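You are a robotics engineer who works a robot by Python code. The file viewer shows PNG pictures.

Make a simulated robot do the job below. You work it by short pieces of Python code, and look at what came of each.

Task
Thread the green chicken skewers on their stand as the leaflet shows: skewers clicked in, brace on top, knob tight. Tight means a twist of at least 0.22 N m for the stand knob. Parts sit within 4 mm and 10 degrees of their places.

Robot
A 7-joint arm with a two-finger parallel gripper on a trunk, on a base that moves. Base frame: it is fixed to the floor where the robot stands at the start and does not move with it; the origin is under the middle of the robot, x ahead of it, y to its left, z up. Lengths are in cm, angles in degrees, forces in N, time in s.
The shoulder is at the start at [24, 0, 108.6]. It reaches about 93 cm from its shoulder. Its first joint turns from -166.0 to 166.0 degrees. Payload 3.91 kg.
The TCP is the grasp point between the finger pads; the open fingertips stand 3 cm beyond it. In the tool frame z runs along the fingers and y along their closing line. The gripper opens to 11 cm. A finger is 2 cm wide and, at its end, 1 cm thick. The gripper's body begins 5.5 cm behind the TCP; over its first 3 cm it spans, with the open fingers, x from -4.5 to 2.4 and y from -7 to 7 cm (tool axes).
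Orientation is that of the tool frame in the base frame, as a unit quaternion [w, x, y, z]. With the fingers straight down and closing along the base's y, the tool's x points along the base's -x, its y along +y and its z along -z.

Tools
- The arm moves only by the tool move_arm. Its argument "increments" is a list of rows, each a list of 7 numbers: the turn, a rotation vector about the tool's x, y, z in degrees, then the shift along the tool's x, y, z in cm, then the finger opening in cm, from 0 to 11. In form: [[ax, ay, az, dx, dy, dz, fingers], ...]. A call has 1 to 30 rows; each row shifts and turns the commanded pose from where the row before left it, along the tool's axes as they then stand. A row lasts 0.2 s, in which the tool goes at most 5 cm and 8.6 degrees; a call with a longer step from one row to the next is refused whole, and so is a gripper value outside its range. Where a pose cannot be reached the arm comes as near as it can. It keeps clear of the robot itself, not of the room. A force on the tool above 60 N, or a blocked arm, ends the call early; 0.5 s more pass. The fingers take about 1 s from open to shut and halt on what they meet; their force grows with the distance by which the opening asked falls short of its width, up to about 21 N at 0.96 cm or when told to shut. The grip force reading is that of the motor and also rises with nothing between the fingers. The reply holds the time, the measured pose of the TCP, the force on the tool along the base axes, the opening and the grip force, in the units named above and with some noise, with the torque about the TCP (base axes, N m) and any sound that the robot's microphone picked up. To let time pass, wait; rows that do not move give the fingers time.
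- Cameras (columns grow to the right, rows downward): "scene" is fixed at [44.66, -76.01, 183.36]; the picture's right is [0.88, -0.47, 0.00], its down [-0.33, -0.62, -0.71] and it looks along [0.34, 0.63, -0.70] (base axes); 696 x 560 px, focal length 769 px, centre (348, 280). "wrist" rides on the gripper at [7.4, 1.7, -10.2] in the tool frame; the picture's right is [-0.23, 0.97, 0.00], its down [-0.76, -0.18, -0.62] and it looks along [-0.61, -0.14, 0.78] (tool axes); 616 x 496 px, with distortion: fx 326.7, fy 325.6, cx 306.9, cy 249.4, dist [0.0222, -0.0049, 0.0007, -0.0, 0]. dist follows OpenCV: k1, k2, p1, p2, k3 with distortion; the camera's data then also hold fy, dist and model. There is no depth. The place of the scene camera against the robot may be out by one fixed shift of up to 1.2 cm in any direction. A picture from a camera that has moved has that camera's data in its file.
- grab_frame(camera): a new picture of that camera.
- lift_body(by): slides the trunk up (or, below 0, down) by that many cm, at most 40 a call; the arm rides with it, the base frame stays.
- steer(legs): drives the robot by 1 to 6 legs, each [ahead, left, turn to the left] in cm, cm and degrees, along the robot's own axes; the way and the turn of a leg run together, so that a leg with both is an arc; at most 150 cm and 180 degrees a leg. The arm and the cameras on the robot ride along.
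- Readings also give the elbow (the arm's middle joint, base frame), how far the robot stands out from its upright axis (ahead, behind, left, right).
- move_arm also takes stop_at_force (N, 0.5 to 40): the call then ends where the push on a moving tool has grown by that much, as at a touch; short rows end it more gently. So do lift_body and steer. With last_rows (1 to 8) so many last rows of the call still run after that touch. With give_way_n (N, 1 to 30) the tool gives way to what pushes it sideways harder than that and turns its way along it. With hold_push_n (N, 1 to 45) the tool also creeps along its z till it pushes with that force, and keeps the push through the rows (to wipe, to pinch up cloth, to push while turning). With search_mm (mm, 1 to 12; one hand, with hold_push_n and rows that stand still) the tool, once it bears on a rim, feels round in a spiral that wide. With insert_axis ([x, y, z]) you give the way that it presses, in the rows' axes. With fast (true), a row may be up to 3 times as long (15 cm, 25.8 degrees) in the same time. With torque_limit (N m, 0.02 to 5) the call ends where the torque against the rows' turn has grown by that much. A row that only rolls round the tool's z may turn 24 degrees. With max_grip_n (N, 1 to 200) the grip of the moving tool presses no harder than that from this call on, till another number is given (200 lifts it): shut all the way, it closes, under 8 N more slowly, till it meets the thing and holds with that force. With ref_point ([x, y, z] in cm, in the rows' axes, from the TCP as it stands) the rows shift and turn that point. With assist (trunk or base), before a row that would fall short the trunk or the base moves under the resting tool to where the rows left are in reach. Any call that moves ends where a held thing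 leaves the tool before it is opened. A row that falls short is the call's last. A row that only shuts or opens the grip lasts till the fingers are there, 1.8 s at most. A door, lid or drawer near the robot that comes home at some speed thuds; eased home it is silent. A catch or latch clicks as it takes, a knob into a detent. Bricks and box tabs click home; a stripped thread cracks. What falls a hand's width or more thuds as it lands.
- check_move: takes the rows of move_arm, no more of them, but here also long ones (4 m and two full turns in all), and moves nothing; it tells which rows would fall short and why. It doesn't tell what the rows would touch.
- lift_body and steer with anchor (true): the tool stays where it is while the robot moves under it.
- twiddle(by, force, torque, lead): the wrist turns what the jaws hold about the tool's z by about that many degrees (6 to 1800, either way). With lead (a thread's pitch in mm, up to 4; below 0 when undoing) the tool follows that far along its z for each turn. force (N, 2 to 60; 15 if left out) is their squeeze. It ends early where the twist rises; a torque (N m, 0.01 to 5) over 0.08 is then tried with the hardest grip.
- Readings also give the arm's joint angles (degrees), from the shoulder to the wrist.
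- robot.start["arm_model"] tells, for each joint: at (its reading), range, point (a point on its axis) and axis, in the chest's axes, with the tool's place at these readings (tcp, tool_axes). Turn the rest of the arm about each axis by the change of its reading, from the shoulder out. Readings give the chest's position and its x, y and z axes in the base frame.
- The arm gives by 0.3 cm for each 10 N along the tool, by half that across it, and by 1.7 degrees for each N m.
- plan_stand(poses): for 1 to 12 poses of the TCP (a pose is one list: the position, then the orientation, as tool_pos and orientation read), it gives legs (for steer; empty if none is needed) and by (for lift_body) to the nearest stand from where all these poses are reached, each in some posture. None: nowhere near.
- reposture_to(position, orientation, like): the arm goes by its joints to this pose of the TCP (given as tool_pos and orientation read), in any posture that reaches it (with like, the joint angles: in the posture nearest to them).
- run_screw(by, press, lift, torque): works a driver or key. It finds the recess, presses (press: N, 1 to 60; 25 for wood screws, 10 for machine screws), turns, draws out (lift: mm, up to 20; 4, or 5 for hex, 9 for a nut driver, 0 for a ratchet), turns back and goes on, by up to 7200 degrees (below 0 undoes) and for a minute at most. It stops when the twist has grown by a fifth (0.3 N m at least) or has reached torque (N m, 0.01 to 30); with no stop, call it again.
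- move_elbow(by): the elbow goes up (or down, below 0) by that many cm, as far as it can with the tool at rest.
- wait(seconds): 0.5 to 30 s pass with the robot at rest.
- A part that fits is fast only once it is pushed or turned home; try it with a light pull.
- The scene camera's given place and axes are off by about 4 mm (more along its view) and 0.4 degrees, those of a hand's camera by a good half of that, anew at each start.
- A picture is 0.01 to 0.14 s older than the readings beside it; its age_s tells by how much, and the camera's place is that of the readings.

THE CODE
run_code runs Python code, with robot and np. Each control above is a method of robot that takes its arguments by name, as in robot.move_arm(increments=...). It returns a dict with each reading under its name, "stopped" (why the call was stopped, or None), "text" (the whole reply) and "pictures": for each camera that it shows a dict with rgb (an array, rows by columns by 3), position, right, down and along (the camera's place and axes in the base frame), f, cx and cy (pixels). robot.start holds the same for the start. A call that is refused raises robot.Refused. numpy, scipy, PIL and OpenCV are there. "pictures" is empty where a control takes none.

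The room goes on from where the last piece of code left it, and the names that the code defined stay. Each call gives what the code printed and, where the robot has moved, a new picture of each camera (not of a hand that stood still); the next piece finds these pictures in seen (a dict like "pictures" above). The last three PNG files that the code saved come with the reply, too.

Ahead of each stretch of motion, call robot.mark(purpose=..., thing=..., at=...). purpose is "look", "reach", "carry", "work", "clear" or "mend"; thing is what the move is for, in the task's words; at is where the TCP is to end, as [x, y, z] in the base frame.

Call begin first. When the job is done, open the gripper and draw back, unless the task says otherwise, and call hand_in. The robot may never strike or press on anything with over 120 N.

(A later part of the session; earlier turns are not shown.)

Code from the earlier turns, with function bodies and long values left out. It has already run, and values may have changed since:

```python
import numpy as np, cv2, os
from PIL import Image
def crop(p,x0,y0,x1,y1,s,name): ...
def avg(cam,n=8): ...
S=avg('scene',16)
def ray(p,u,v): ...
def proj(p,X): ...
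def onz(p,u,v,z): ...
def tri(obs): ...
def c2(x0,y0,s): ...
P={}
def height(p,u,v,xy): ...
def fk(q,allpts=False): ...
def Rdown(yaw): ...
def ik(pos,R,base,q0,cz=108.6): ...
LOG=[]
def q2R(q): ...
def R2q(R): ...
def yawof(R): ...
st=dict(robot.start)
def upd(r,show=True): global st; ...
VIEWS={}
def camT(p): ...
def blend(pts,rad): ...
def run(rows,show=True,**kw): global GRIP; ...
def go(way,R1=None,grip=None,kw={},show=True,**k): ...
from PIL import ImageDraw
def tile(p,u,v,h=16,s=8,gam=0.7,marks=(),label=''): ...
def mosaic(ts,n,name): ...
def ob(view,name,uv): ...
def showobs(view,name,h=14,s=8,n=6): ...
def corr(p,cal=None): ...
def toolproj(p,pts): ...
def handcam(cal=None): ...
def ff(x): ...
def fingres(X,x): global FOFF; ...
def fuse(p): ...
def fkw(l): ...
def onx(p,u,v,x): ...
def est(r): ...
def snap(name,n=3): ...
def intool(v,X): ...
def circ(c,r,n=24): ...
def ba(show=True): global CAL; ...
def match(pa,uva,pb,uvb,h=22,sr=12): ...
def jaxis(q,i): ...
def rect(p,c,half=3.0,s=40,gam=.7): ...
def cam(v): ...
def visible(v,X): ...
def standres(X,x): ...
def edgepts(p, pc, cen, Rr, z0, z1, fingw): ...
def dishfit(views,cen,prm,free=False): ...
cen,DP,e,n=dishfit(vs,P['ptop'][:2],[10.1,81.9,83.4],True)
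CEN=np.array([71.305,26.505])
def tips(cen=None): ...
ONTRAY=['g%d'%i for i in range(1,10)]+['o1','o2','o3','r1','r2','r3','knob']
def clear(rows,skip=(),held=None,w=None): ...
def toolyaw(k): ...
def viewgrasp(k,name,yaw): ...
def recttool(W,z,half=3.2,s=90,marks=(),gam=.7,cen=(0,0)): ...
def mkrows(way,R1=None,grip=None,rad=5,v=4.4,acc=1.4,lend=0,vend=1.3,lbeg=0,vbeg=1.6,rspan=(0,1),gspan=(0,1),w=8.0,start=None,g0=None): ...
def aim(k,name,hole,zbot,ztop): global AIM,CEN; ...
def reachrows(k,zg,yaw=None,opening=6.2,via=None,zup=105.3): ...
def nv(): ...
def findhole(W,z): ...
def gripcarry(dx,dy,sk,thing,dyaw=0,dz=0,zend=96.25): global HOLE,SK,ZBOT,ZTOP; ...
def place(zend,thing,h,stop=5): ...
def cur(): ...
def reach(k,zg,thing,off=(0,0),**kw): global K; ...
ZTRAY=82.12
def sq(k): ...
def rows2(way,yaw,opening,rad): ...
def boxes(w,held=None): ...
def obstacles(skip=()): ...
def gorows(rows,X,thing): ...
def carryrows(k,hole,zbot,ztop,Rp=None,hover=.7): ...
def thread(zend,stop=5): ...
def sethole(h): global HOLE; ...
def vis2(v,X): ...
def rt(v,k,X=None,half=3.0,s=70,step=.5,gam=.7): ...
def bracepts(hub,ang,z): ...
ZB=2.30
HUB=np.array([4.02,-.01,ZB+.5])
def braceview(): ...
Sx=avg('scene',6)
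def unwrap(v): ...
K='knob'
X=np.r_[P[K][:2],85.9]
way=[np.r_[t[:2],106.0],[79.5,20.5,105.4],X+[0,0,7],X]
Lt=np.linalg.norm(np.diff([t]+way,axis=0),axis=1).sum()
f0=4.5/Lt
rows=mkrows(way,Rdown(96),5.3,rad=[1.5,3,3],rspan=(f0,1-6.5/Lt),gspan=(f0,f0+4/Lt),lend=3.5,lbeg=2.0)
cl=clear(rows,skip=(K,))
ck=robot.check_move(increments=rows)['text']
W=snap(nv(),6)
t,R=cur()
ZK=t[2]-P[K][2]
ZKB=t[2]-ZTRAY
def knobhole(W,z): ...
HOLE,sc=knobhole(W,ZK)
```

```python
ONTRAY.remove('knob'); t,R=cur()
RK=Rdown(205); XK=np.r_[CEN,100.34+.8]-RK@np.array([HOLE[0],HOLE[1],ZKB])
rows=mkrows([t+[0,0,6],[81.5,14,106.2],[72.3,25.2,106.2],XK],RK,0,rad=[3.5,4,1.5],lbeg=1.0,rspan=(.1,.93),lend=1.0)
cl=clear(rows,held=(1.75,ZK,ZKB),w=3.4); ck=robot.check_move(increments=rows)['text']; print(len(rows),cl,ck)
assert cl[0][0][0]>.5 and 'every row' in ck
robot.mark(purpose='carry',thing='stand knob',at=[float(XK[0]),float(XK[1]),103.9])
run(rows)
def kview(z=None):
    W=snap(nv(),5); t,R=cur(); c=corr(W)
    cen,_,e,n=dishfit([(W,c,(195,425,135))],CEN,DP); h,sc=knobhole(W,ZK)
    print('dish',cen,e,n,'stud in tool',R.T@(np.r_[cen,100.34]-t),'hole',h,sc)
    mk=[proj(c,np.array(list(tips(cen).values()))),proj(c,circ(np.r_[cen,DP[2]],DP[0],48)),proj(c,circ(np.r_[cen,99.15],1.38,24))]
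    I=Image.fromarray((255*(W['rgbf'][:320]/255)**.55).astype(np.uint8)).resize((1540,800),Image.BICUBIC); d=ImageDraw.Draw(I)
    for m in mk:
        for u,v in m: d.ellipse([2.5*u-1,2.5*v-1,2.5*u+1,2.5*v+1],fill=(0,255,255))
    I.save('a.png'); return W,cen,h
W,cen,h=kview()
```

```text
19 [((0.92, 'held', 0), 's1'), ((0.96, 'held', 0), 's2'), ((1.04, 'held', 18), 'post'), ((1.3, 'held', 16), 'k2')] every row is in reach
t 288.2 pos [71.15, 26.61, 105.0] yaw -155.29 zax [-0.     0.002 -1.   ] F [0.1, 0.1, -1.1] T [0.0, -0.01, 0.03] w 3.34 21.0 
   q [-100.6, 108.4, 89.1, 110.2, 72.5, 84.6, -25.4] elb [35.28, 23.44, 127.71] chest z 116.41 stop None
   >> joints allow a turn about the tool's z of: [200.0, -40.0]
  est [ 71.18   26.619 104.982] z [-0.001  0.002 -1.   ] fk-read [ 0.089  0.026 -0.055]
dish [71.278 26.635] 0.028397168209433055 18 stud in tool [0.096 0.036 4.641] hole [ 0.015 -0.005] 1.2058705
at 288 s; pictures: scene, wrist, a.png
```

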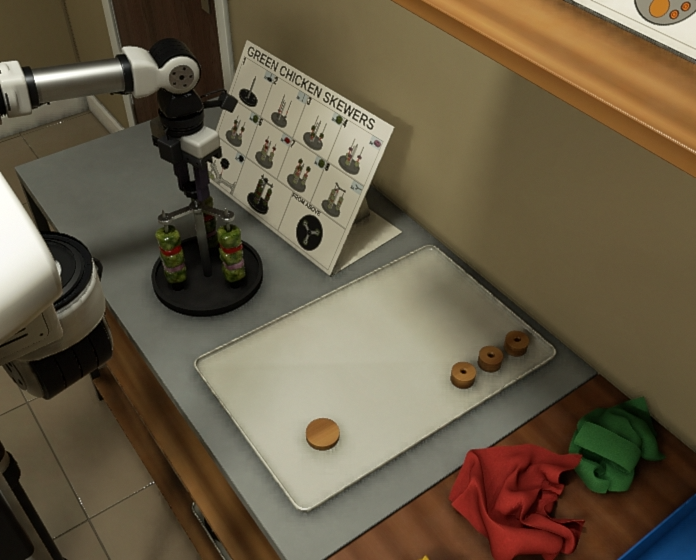

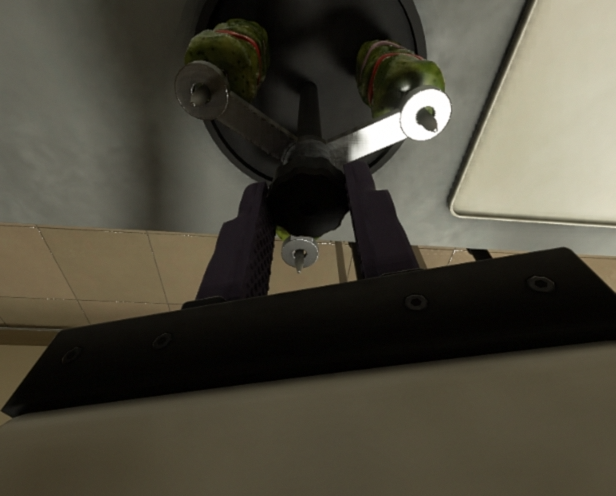

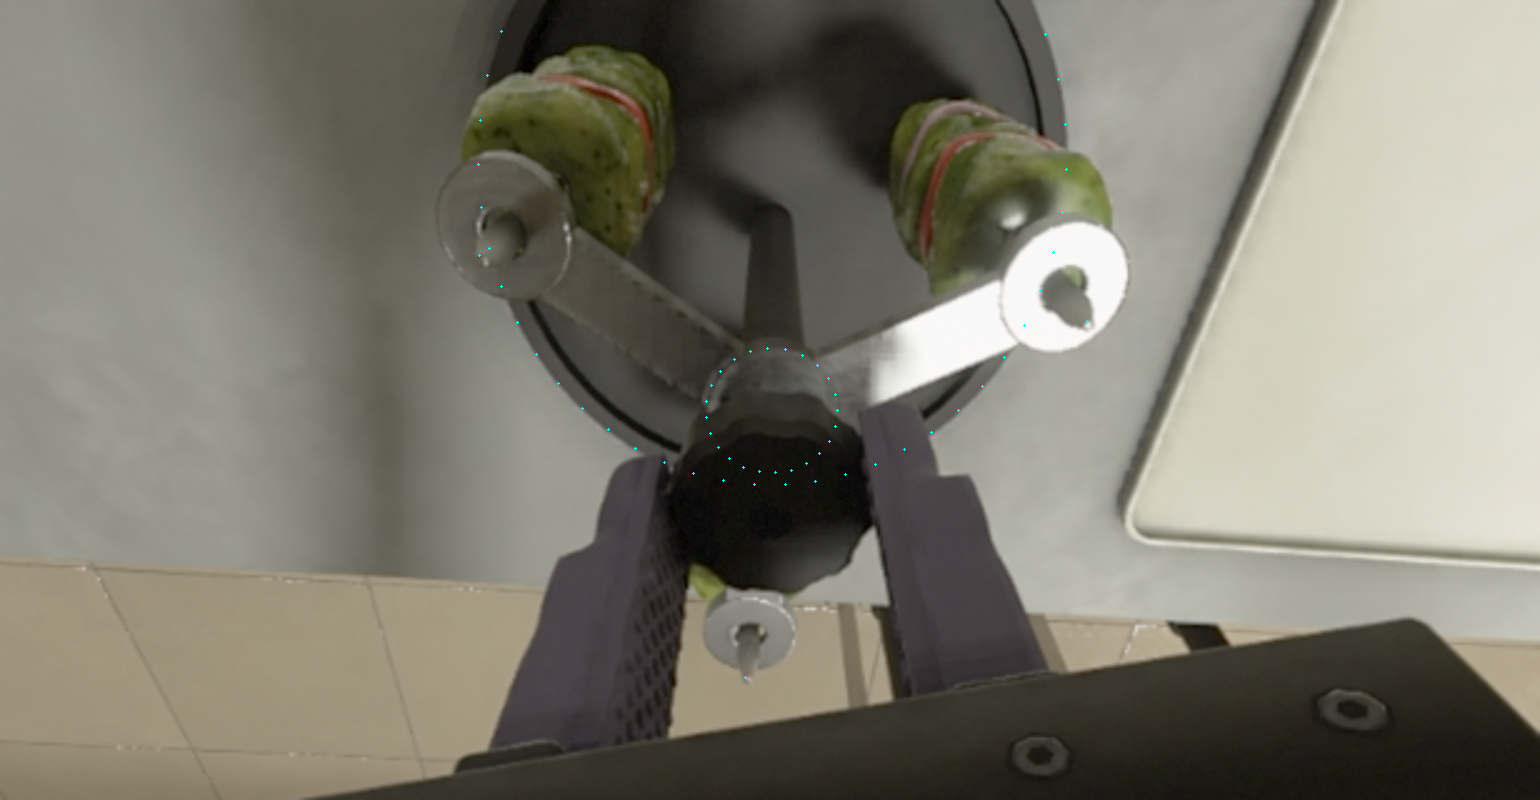

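```python
hc=handcam(); t,R=cur()
uvs=[(486/2.5,263/2.5),(1090/2.5,326/2.5),(748/2.5,679/2.5)]
for z in (4.1,4.2,4.3):
    q=np.array([onz(hc,*uv,z) for uv in uvs]); print(z,q.mean(0),np.linalg.norm(q-q.mean(0),axis=1))
W8_=avg('wrist',12); print(knobhole(W8_,ZK))
mosaic([tile(W8_,*uv,h=12,s=16,marks=[uv]) for uv in uvs]+[recttool(W8_,ZK,half=2.4,s=80,gam=.3,marks=[HOLE])],4,'a.png')
```

```text
4.1 [0.038 0.094 4.1  ] [5.939 5.962 5.927]
4.2 [-0.011  0.084  4.2  ] [5.981 6.003 5.969]
4.3 [-0.061  0.073  4.3  ] [6.022 6.044 6.01 ]
(array([ 0.005, -0.005]), np.float32(1.2644831))
at 288 s; pictures: a.png
```

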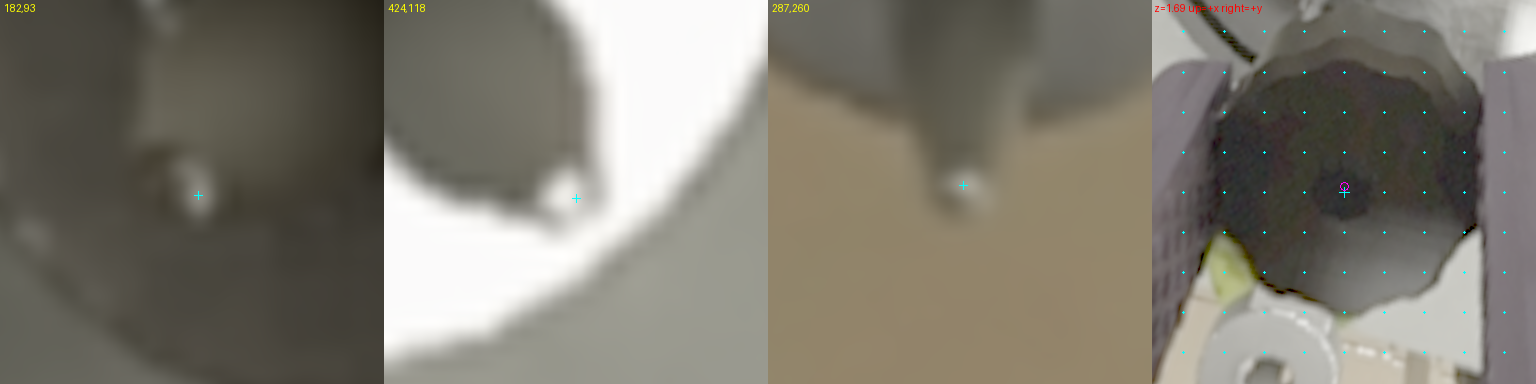

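```python
rows=[[0,0,0,-.02,.06,.3,0],[0,0,0,0,0,.3,0]]+[[0,0,0,0,0,.15,0]]*10
r=run(rows,stop_at_force=4)
t,R=cur(); print('knob bottom z',t[2]-ZKB,'stud top 100.34, brace top 99.15')
W,cen,h=kview()
```

```text
t 290.8 pos [71.17, 26.49, 103.27] yaw -155.29 zax [-0.     0.002 -1.   ] F [-1.0, -0.6, 0.2] T [-0.03, 0.0, -0.02] w 3.34 21.1 
   q [-100.4, 107.4, 90.7, 110.9, 74.0, 83.4, -25.9] elb [35.32, 23.72, 127.17] chest z 116.41 stop stopped in row 10: the force on the tool changed by as much as was asked; the commanded pose now lies on the row's line, as far along as the tool got
   >> joints allow a turn about the tool's z of: [200.0, -50.0]
   >> stopped in row 10: the force on the tool changed by as much as was asked; the commanded pose now lies on the row's line, as far along as the tool got
knob bottom z 99.50989165955201 stud top 100.34, brace top 99.15
  est [ 71.178  26.511 103.298] z [-0.002  0.002 -1.   ] fk-read [0.023 0.064 0.083]
dish [71.237 26.567] 0.009642216187636166 17 stud in tool [ 0.079 -0.019  2.958] hole [-0.485  0.085] 1.3541663
at 291 s; pictures: scene, wrist, a.png
```

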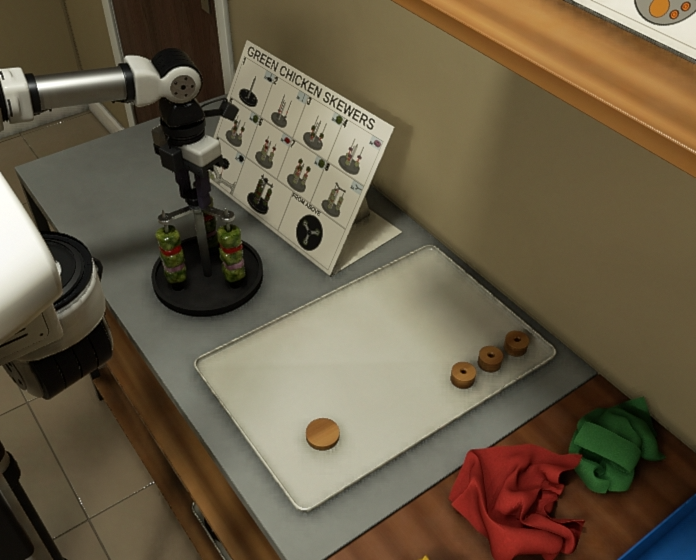

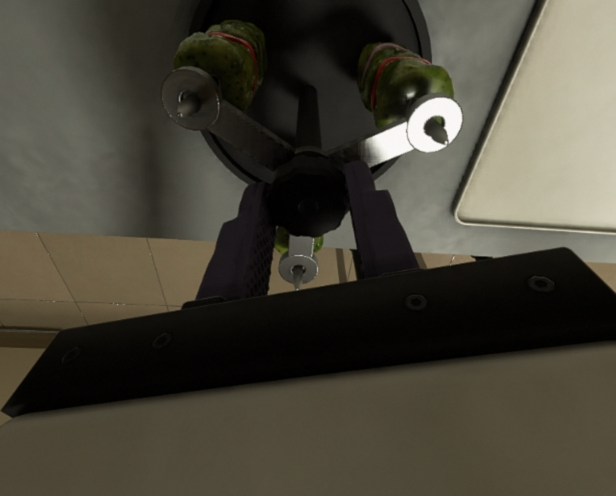

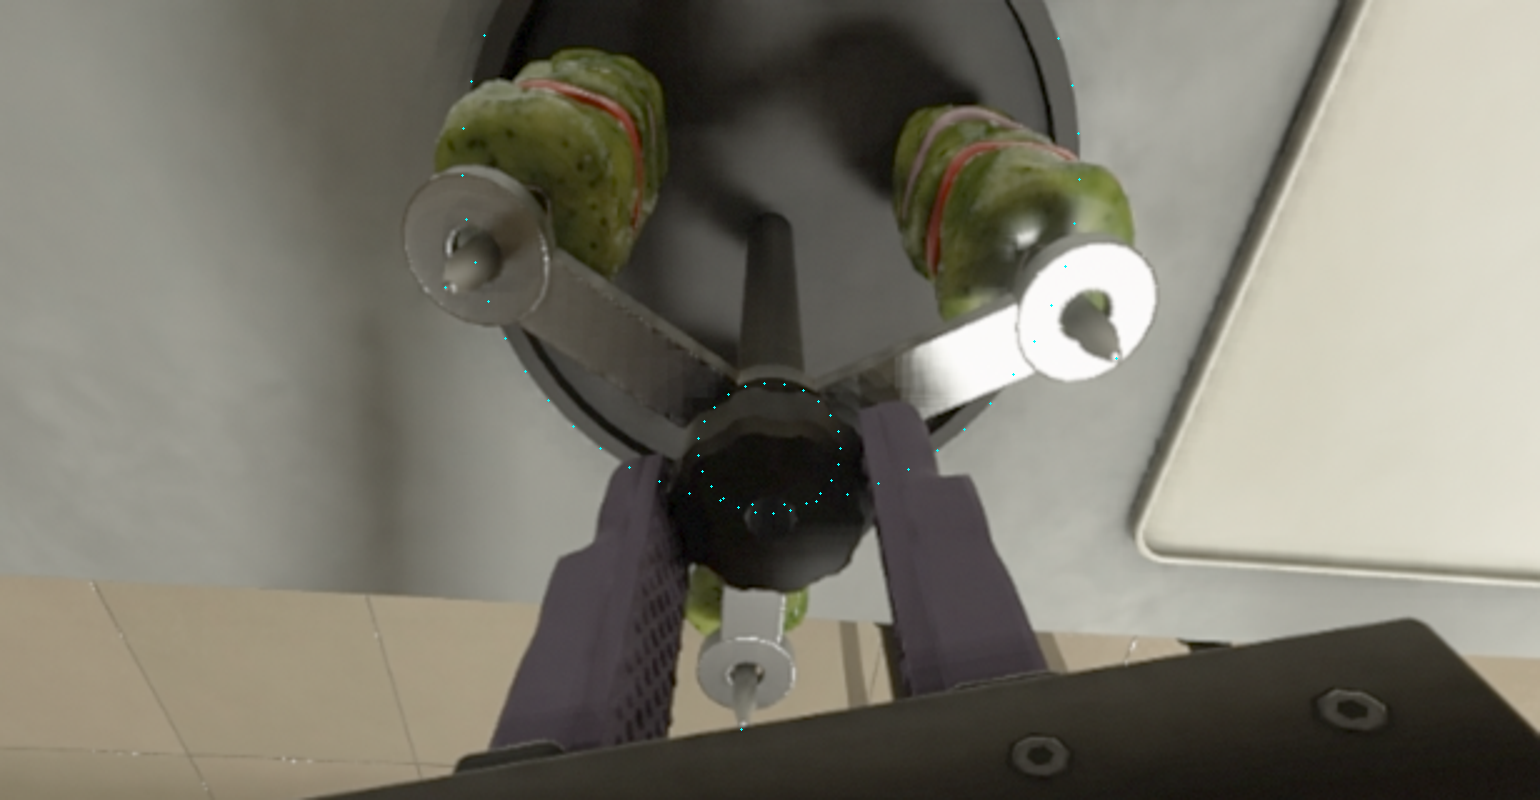

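```python
robot.mark(purpose='work', thing='stand knob', at=[71.2,26.5,103.0])
rows=[[0,0,a,0,0,0,0] for a in (14,22,23.5,23.5,23.5,23.5,23.5,22,14)]
r=run(rows,hold_push_n=5,torque_limit=0.15)
print(cur()[0])
```

```text
t 293.2 pos [71.41, 26.56, 103.36] yaw 15.40 zax [ 0.  0. -1.] F [-0.3, -0.5, 2.0] T [0.01, 0.06, 0.03] w 3.34 20.6 
   q [-99.6, 95.2, 82.5, 110.8, 82.4, 95.0, 161.0] elb [35.31, 25.27, 120.33] chest z 116.41 stop None
   >> joints allow a turn about the tool's z of: [10.0, -240.0]
[ 71.381  26.554 103.338]
at 293 s; pictures: scene, wrist
```

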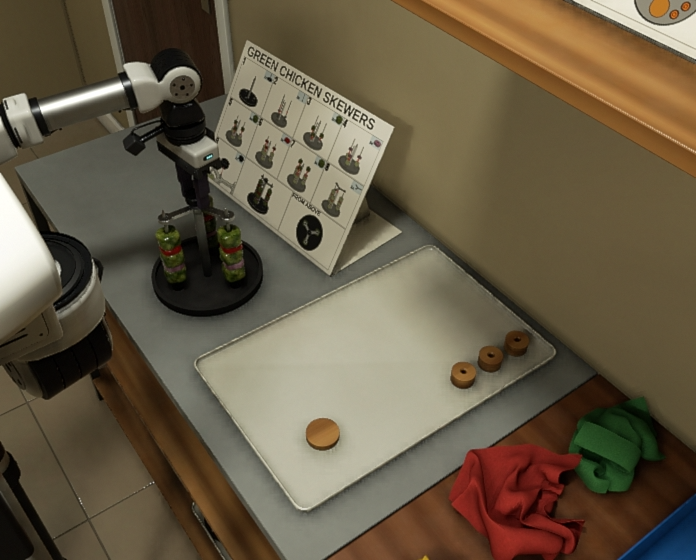

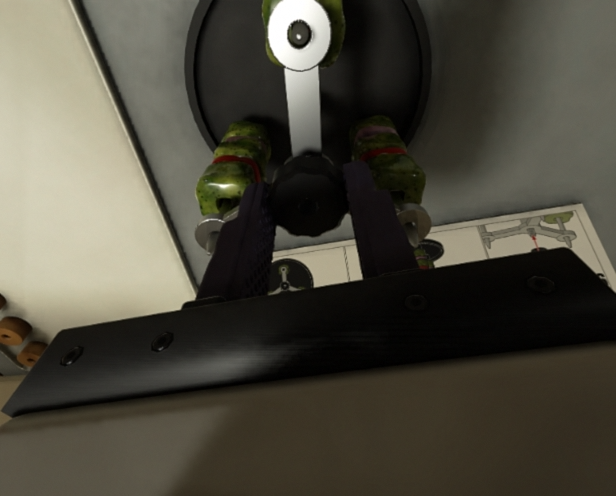

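```python
PRE=avg('scene',5)
r=upd(robot.twiddle(by=1260,force=20,torque=0.3,lead=1.25))
print(r['text']); print(cur()[0])
```

```text
t 352.0 pos [71.28, 26.53, 102.99] yaw 22.85 zax [ 0.017 -0.005 -1.   ] F [0.0, 0.3, -0.5] T [0.04, -0.01, -0.02] w 5.16 0.0 
   q [-100.1, 94.4, 82.2, 111.1, 82.9, 94.7, 153.8] elb [35.11, 25.51, 119.7] chest z 116.42 stop None
   >> mean force: [-0.01, -0.3, -0.29]
   >> fingers rolled: 890.0
   >> strokes: 6
time: 352.0
tool_pos: [71.28, 26.53, 102.99]
orientation: [0.008, -0.198, 0.98, -0.004]
force: [0.0, 0.3, -0.5]
mean force: [-0.01, -0.3, -0.29]
wrist_torque: [0.04, -0.01, -0.02]
grip_width: 5.16
finger_force: 0.0
joint angles: [-100.1, 94.4, 82.2, 111.1, 82.9, 94.7, 153.8]
elbow: [35.11, 25.51, 119.7]
trunk travel left (down, up): [-68.0, 0.3]
robot x, y, heading: [19.34, -13.41, 8.3]
stands out: [61.9, 34.0, 41.9, 34.0]
chest position: [33.05, -11.39, 116.42]
chest axes: [[0.9896, 0.1438, 0.0], [-0.1438, 0.9896, 0.0], [0.0, 0.0, 1.0]]
fingers rolled: 890.0
strokes: 6
[ 71.263  26.515 103.031]
at 352 s; pictures: scene, wrist
```

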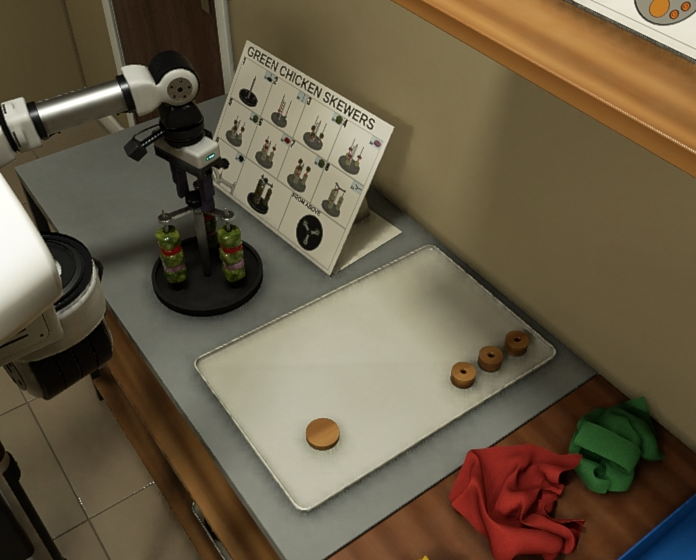

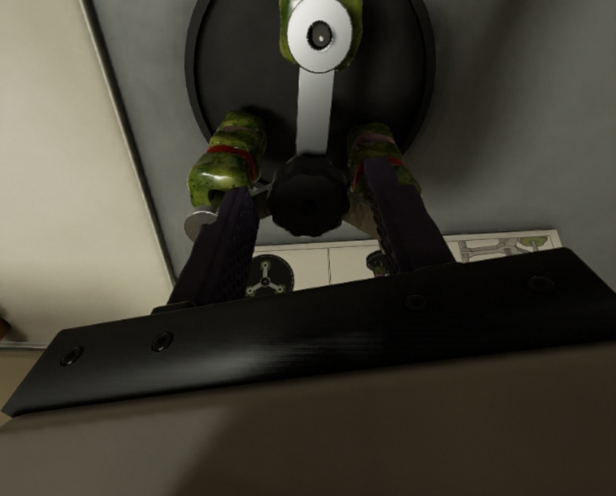

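```python
GRIP=5.16
print({k:v for k,v in st.items() if k not in('pictures','text')})
W=snap(nv(),5); POST=avg('scene',6)
print(list(VIEWS)[-4:])
Wp=VIEWS[list(VIEWS)[-2]]
ts=[tile(Wp,308,195,64,5,0.45,label='prev'),tile(W,308,195,64,5,0.45,label='now')]
mosaic(ts,2,'a.png')
ts=[tile(PRE,198,208,40,8,0.55,label='pre'),tile(POST,198,208,40,8,0.55,label='post')]
mosaic(ts,2,'b.png')
```

```text
{'stopped': None, 'time': 352.0, 'tool_pos': [71.28, 26.53, 102.99], 'orientation': [0.008, -0.198, 0.98, -0.004], 'force': [0.0, 0.3, -0.5], 'mean force': [-0.01, -0.3, -0.29], 'wrist_torque': [0.04, -0.01, -0.02], 'grip_width': 5.16, 'finger_force': 0.0, 'joint angles': [-100.1, 94.4, 82.2, 111.1, 82.9, 94.7, 153.8], 'elbow': [35.11, 25.51, 119.7], 'trunk travel left (down, up)': [-68.0, 0.3], 'robot x, y, heading': [19.34, -13.41, 8.3], 'stands out': [61.9, 34.0, 41.9, 34.0], 'chest position': [33.05, -11.39, 116.42], 'chest axes': [[0.9896, 0.1438, 0.0], [-0.1438, 0.9896, 0.0], [0.0, 0.0, 1.0]], 'fingers rolled': 890.0, 'strokes': 6, 'fkd': array([-0.052, -0.044,  0.123]), 'est': (array([ 71.263,  26.515, 103.031]), array([[-0.922, -0.388,  0.017],
       [-0.388,  0.922, -0.004],
       [-0.014, -0.01 , -1.   ]]))}
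  est [ 71.263  26.515 103.031] z [ 0.017 -0.004 -1.   ] fk-read [-0.052 -0.044  0.123]
['w89', 'w90', 'w91', 'w92']
at 352 s; pictures: a.png, b.png
```

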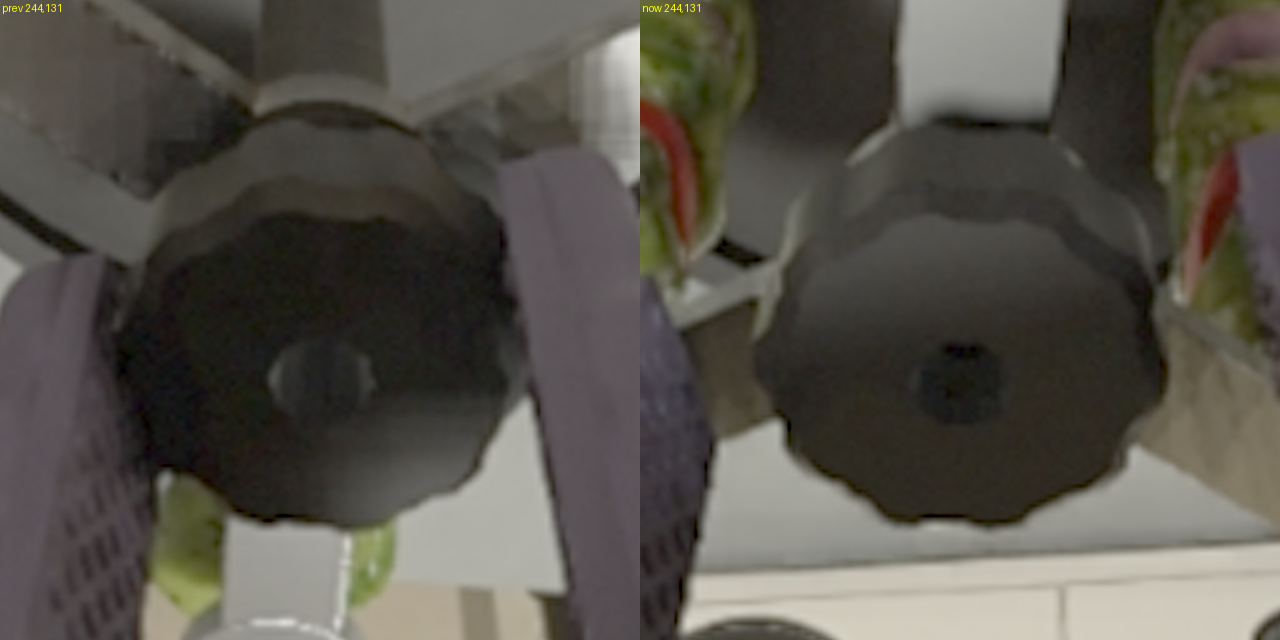

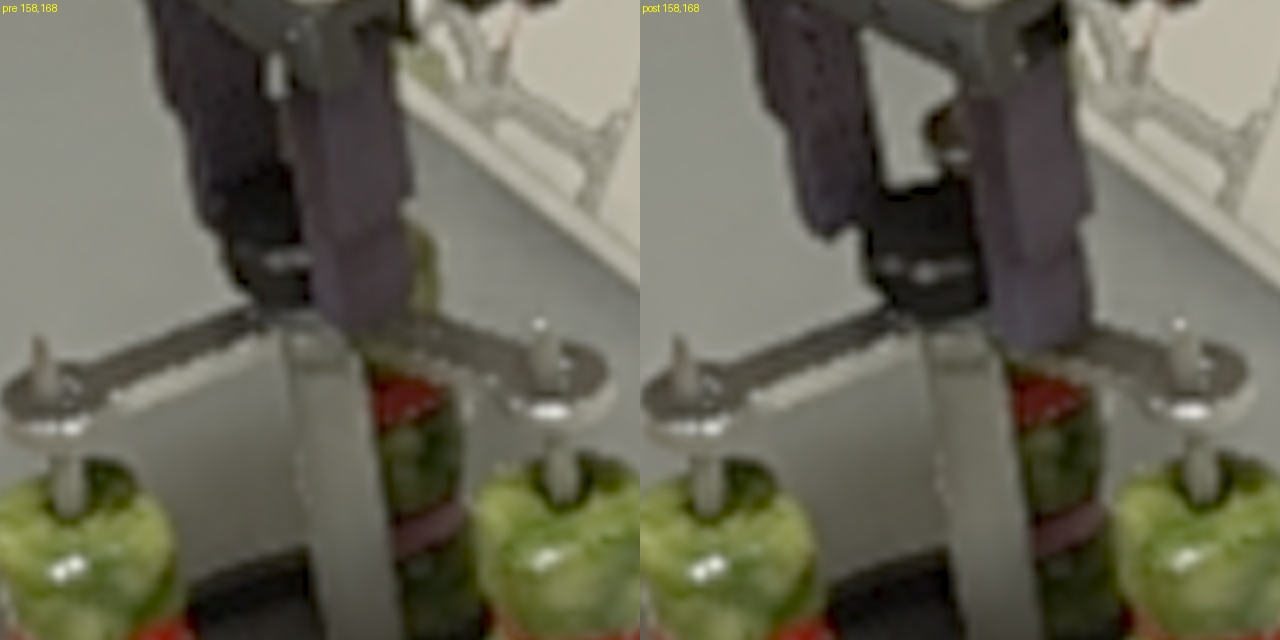

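```python
robot.mark(purpose='work', thing='stand knob', at=[71.3,26.5,102.9])
r=upd(robot.twiddle(by=720,force=20,torque=0.3,lead=1.25))
print(r['text']); print(cur()[0])
```

```text
t 397.0 pos [71.28, 26.5, 102.85] yaw -118.25 zax [ 0.013  0.01  -1.   ] F [0.5, 0.1, 0.6] T [-0.02, 0.01, 0.01] w 5.17 0.1 
   q [-96.7, 79.2, 71.8, 111.7, 94.4, 110.0, -65.9] elb [37.21, 25.26, 110.64] chest z 116.39 stop the twist at the wrist rose to the torque asked for
   >> mean force: [0.02, 0.16, 0.17]
   >> fingers rolled: 376.0
   >> strokes: 5
   >> stopped: the twist at the wrist rose to the torque asked for
time: 397.0
tool_pos: [71.28, 26.5, 102.85]
orientation: [-0.001, 0.858, 0.513, 0.008]
force: [0.5, 0.1, 0.6]
mean force: [0.02, 0.16, 0.17]
wrist_torque: [-0.02, 0.01, 0.01]
grip_width: 5.17
finger_force: 0.1
joint angles: [-96.7, 79.2, 71.8, 111.7, 94.4, 110.0, -65.9]
elbow: [37.21, 25.26, 110.64]
trunk travel left (down, up): [-67.9, 0.3]
robot x, y, heading: [19.34, -13.41, 8.3]
stands out: [65.4, 34.0, 41.9, 34.0]
chest position: [33.04, -11.37, 116.39]
chest axes: [[0.9896, 0.1438, 0.0], [-0.1438, 0.9896, 0.0], [0.0, 0.0, 1.0]]
fingers rolled: 376.0
strokes: 5
stopped: the twist at the wrist rose to the torque asked for
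[ 71.248  26.489 102.816]
at 397 s; pictures: scene, wrist
```

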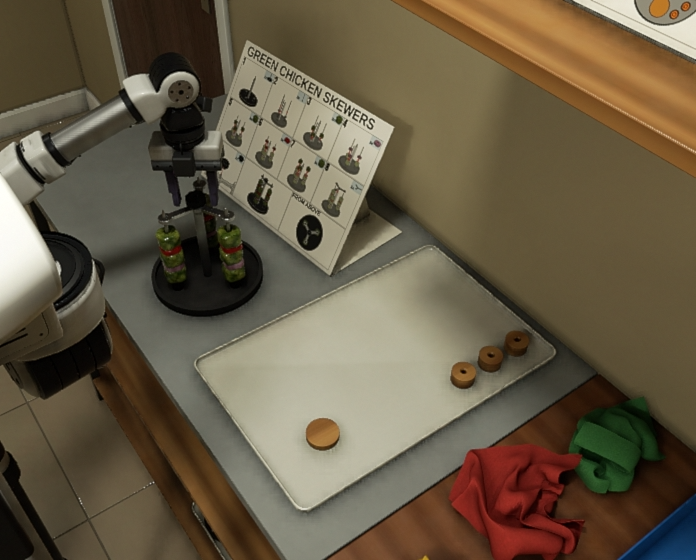

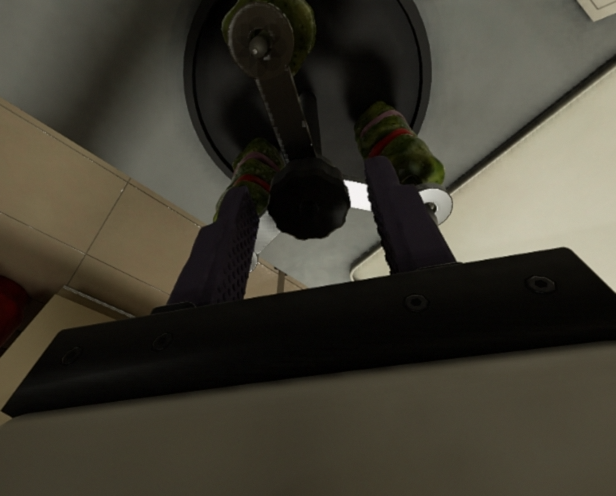

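```python
GRIP=5.17
W=snap(nv(),6); POST2=avg('scene',8)
mosaic([tile(W,308,150,128,4,0.45,label='now')],1,'a.png')
ts=[tile(PRE,205,250,70,5,0.55,label='pre'),tile(POST2,205,250,70,5,0.55,label='post')]
mosaic(ts,2,'b.png')
ts=[tile(PRE,198,208,40,8,0.55,label='pre'),tile(POST2,198,208,40,8,0.55,label='post')]
mosaic(ts,2,'c.png')
```

```text
est [ 71.248  26.489 102.816] z [ 0.013  0.01  -1.   ] fk-read [-0.095 -0.033 -0.101]
at 397 s; pictures: a.png, b.png, c.png
```

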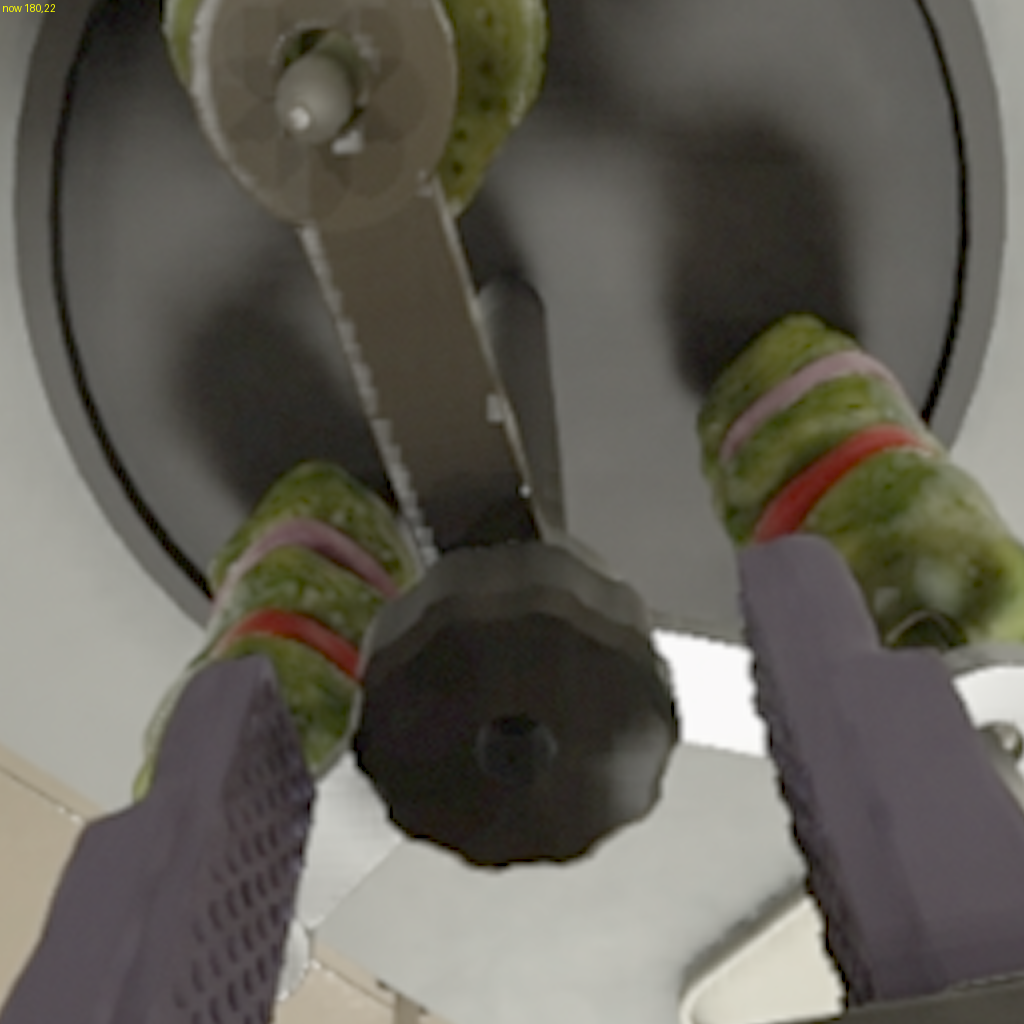

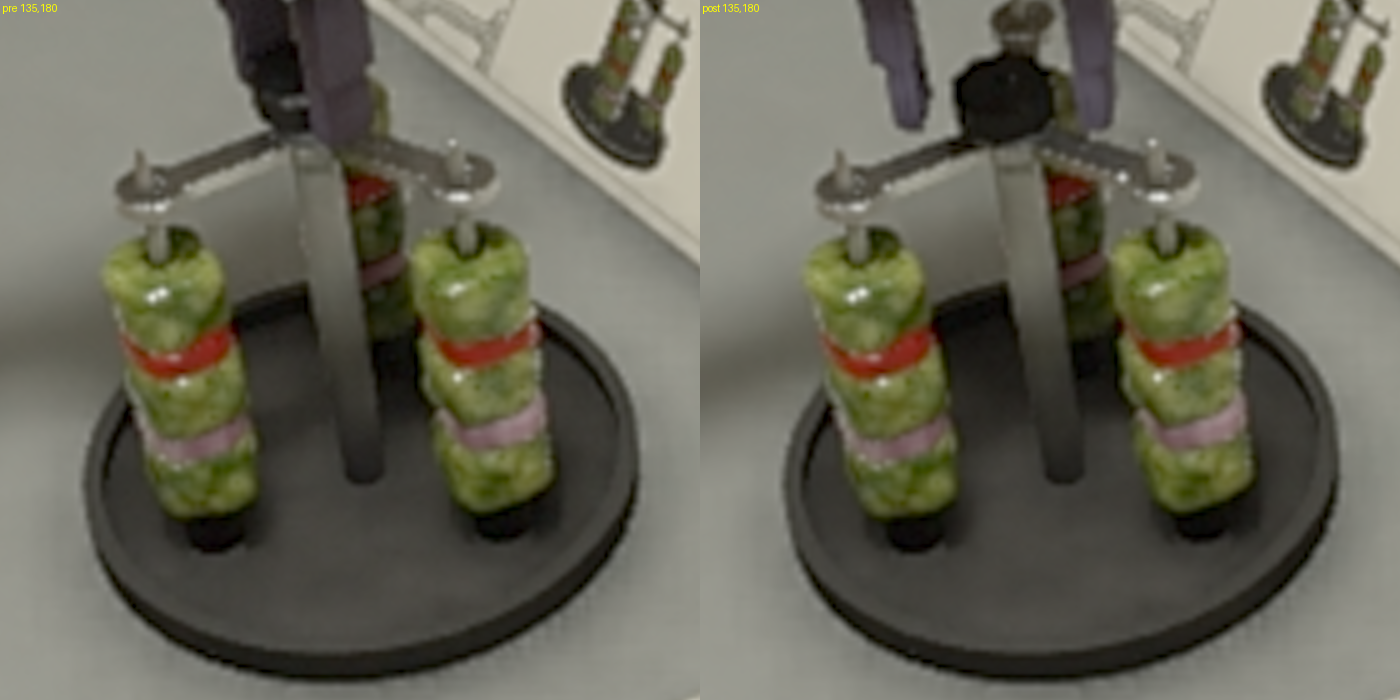

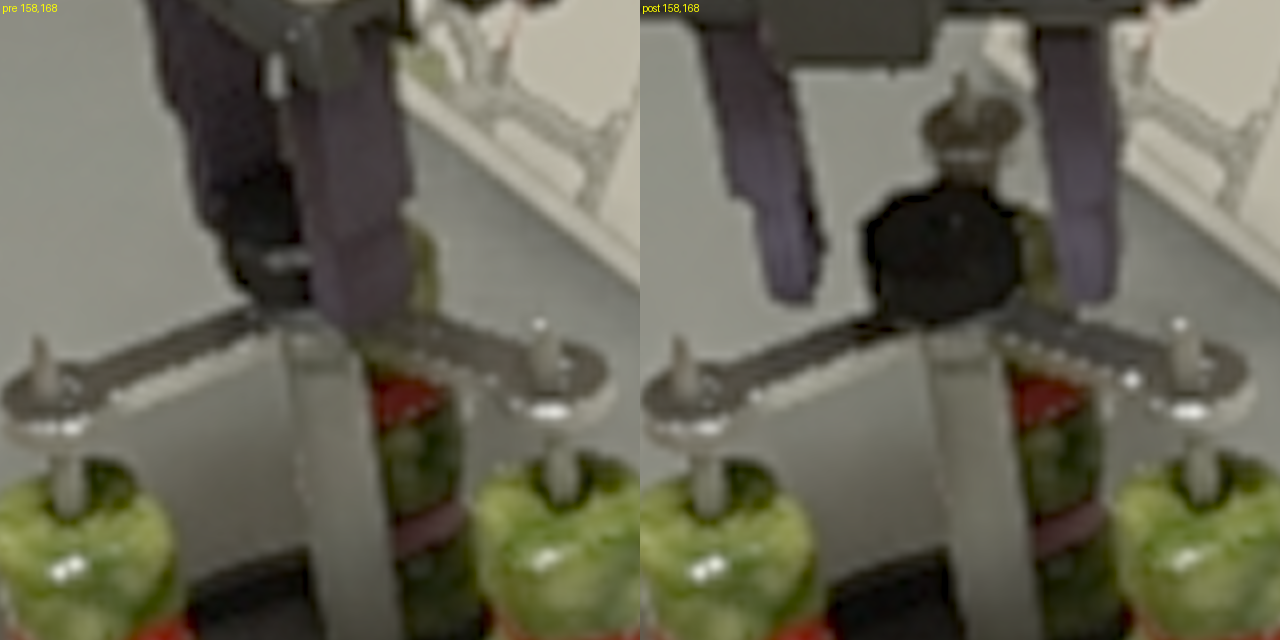

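```python
t,R=cur()
goal=np.array([63.0,22.0,117.0])
rows=mkrows([t+[0,0,9.0],goal],None,7.0,rad=4,lbeg=2.5,gspan=(0.25,0.9))
print(len(rows)); c=robot.check_move(increments=rows); print(c['text'])
if 'short' not in c['text'] or 'no row' in c['text'].lower():
    robot.mark(purpose='clear', thing='stand knob', at=[float(x) for x in goal])
    run(rows)
```

```text
8
every row is in reach
t 399.5 pos [63.13, 22.15, 117.08] yaw -118.25 zax [ 0.013  0.013 -1.   ] F [0.3, 0.6, -0.5] T [0.05, -0.01, 0.03] w 7.03 0.1 
   q [-112.5, 105.2, 64.3, 118.2, 64.5, 103.5, -65.8] elb [28.36, 21.08, 127.09] chest z 116.35 stop None
   >> joints allow a turn about the tool's z of: [240.0, -30.0]
at 400 s; pictures: scene, wrist
```

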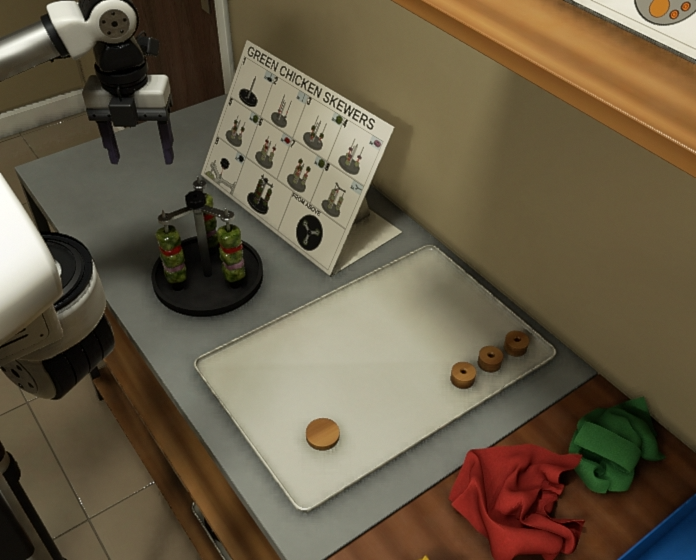

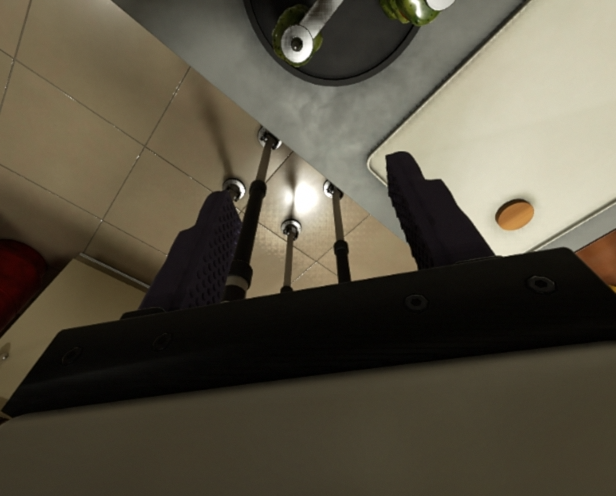

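```python
FIN=avg('scene',10)
mosaic([tile(FIN,207,246,74,7,0.6,label='final')],1,'a.png')
mosaic([tile(FIN,298,160,115,5,0.8,label='leaflet')],1,'b.png')
I=Image.new('RGB',(1392,560)); I.paste(Image.fromarray(S['rgb']),(0,0)); I.paste(Image.fromarray(FIN['rgb']),(696,0)); I.save('c.png')
snd=[(l.get('time'),[x for x in l['text'].split('\n') if any(w in x.lower() for w in('sound','heard','thud','crack','snap','click','bump'))]) for l in LOG if 'text' in l]
print([s for s in snd if s[1]])
```

```text
[(14.4, ['heard: snap']), (28.6, ['heard: snap']), (42.2, ['heard: snap'])]
at 400 s; pictures: a.png, b.png, c.png
```

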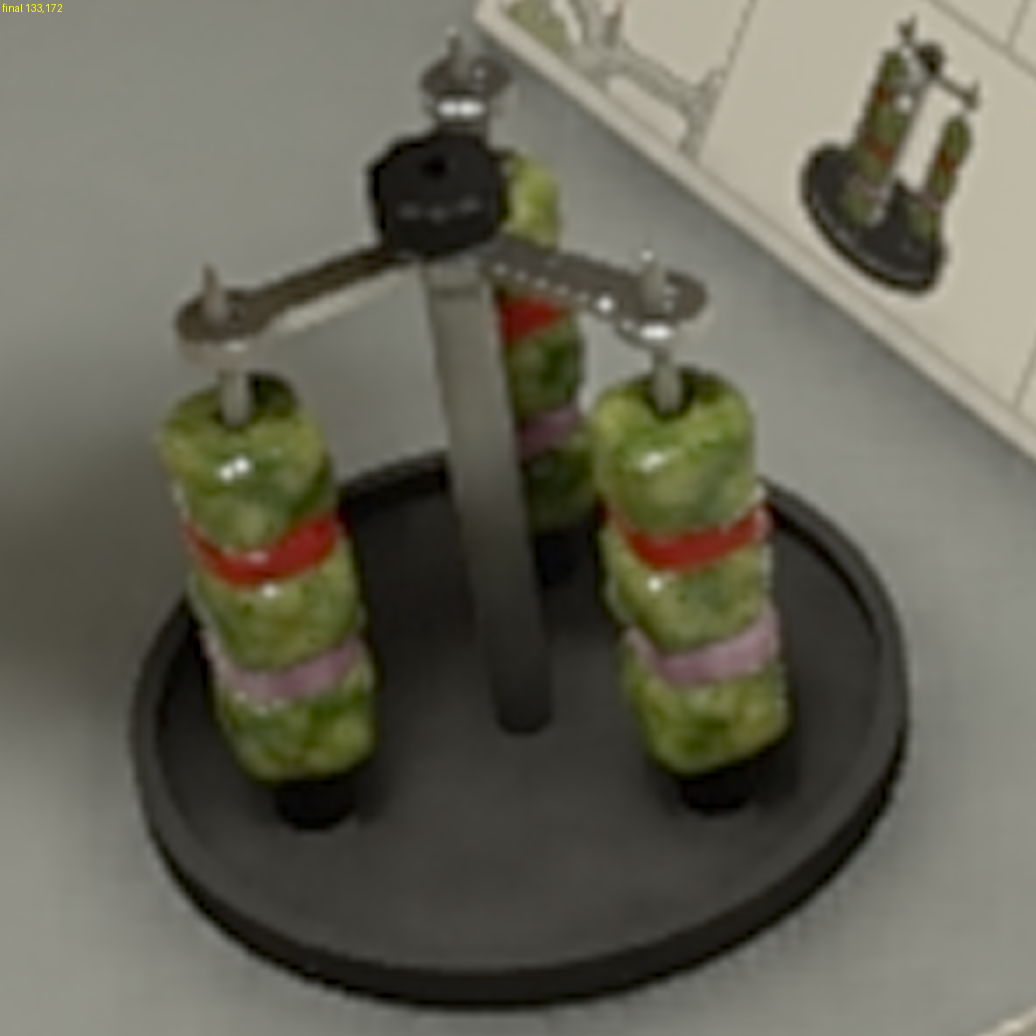

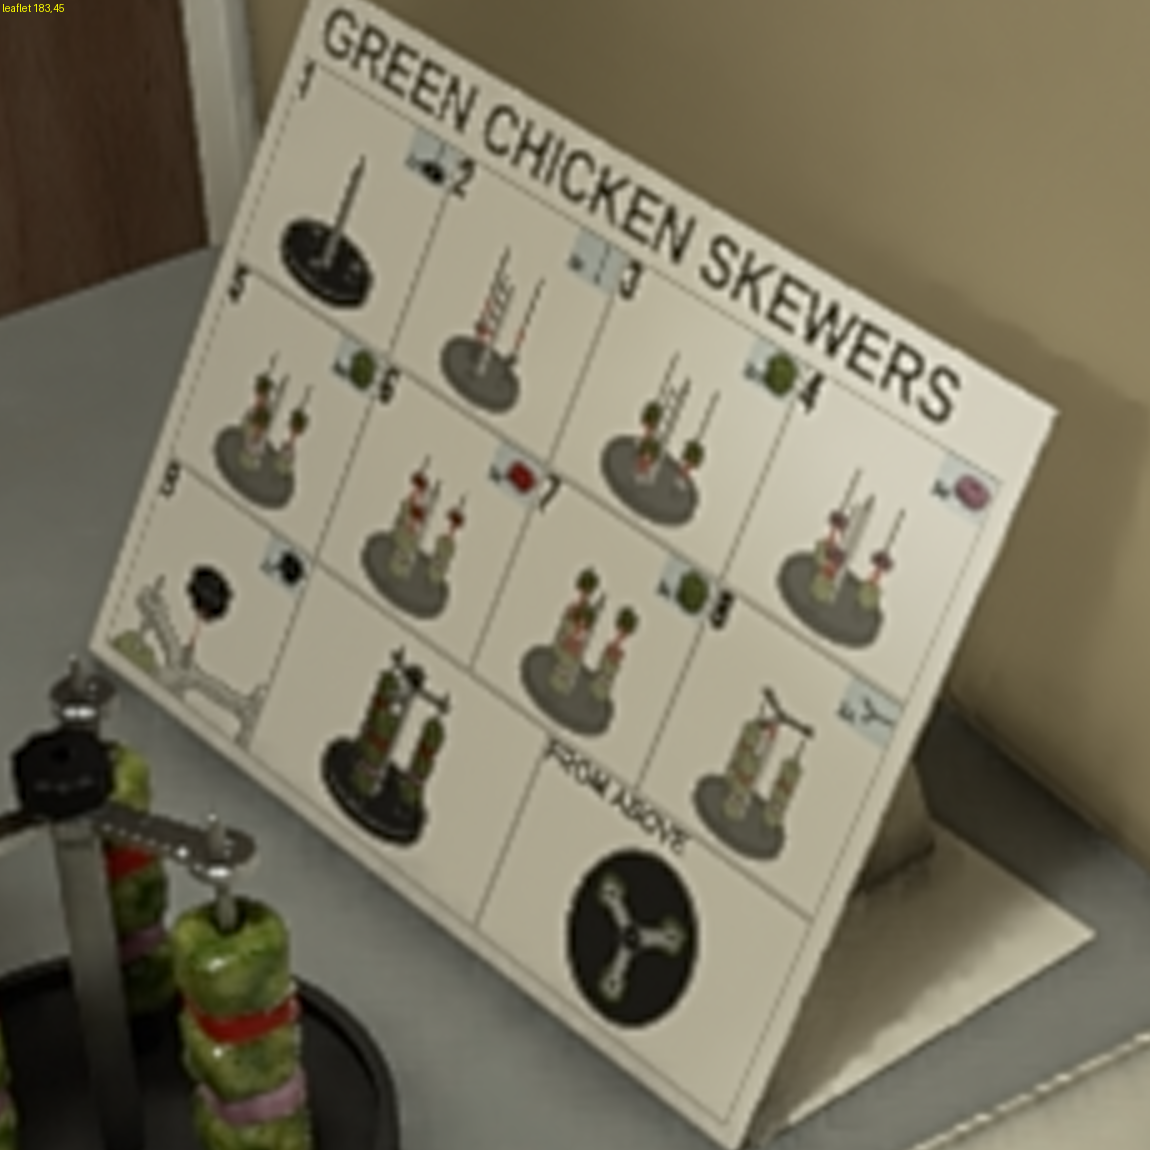

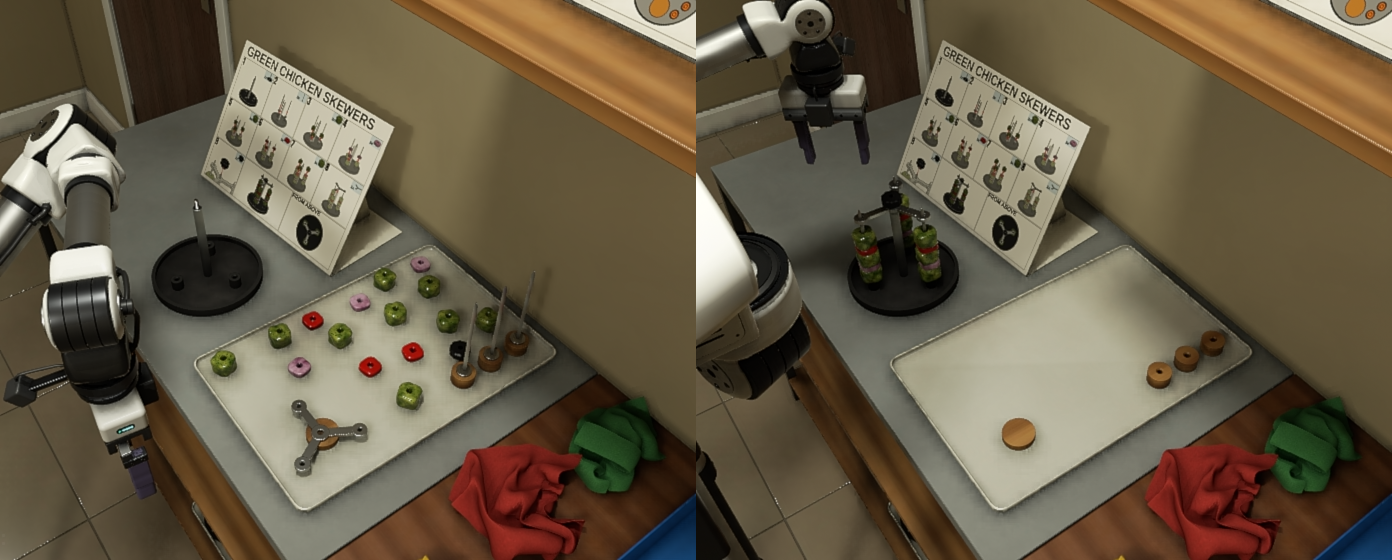

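Request:
hand_in()

```text
Handed in.
```

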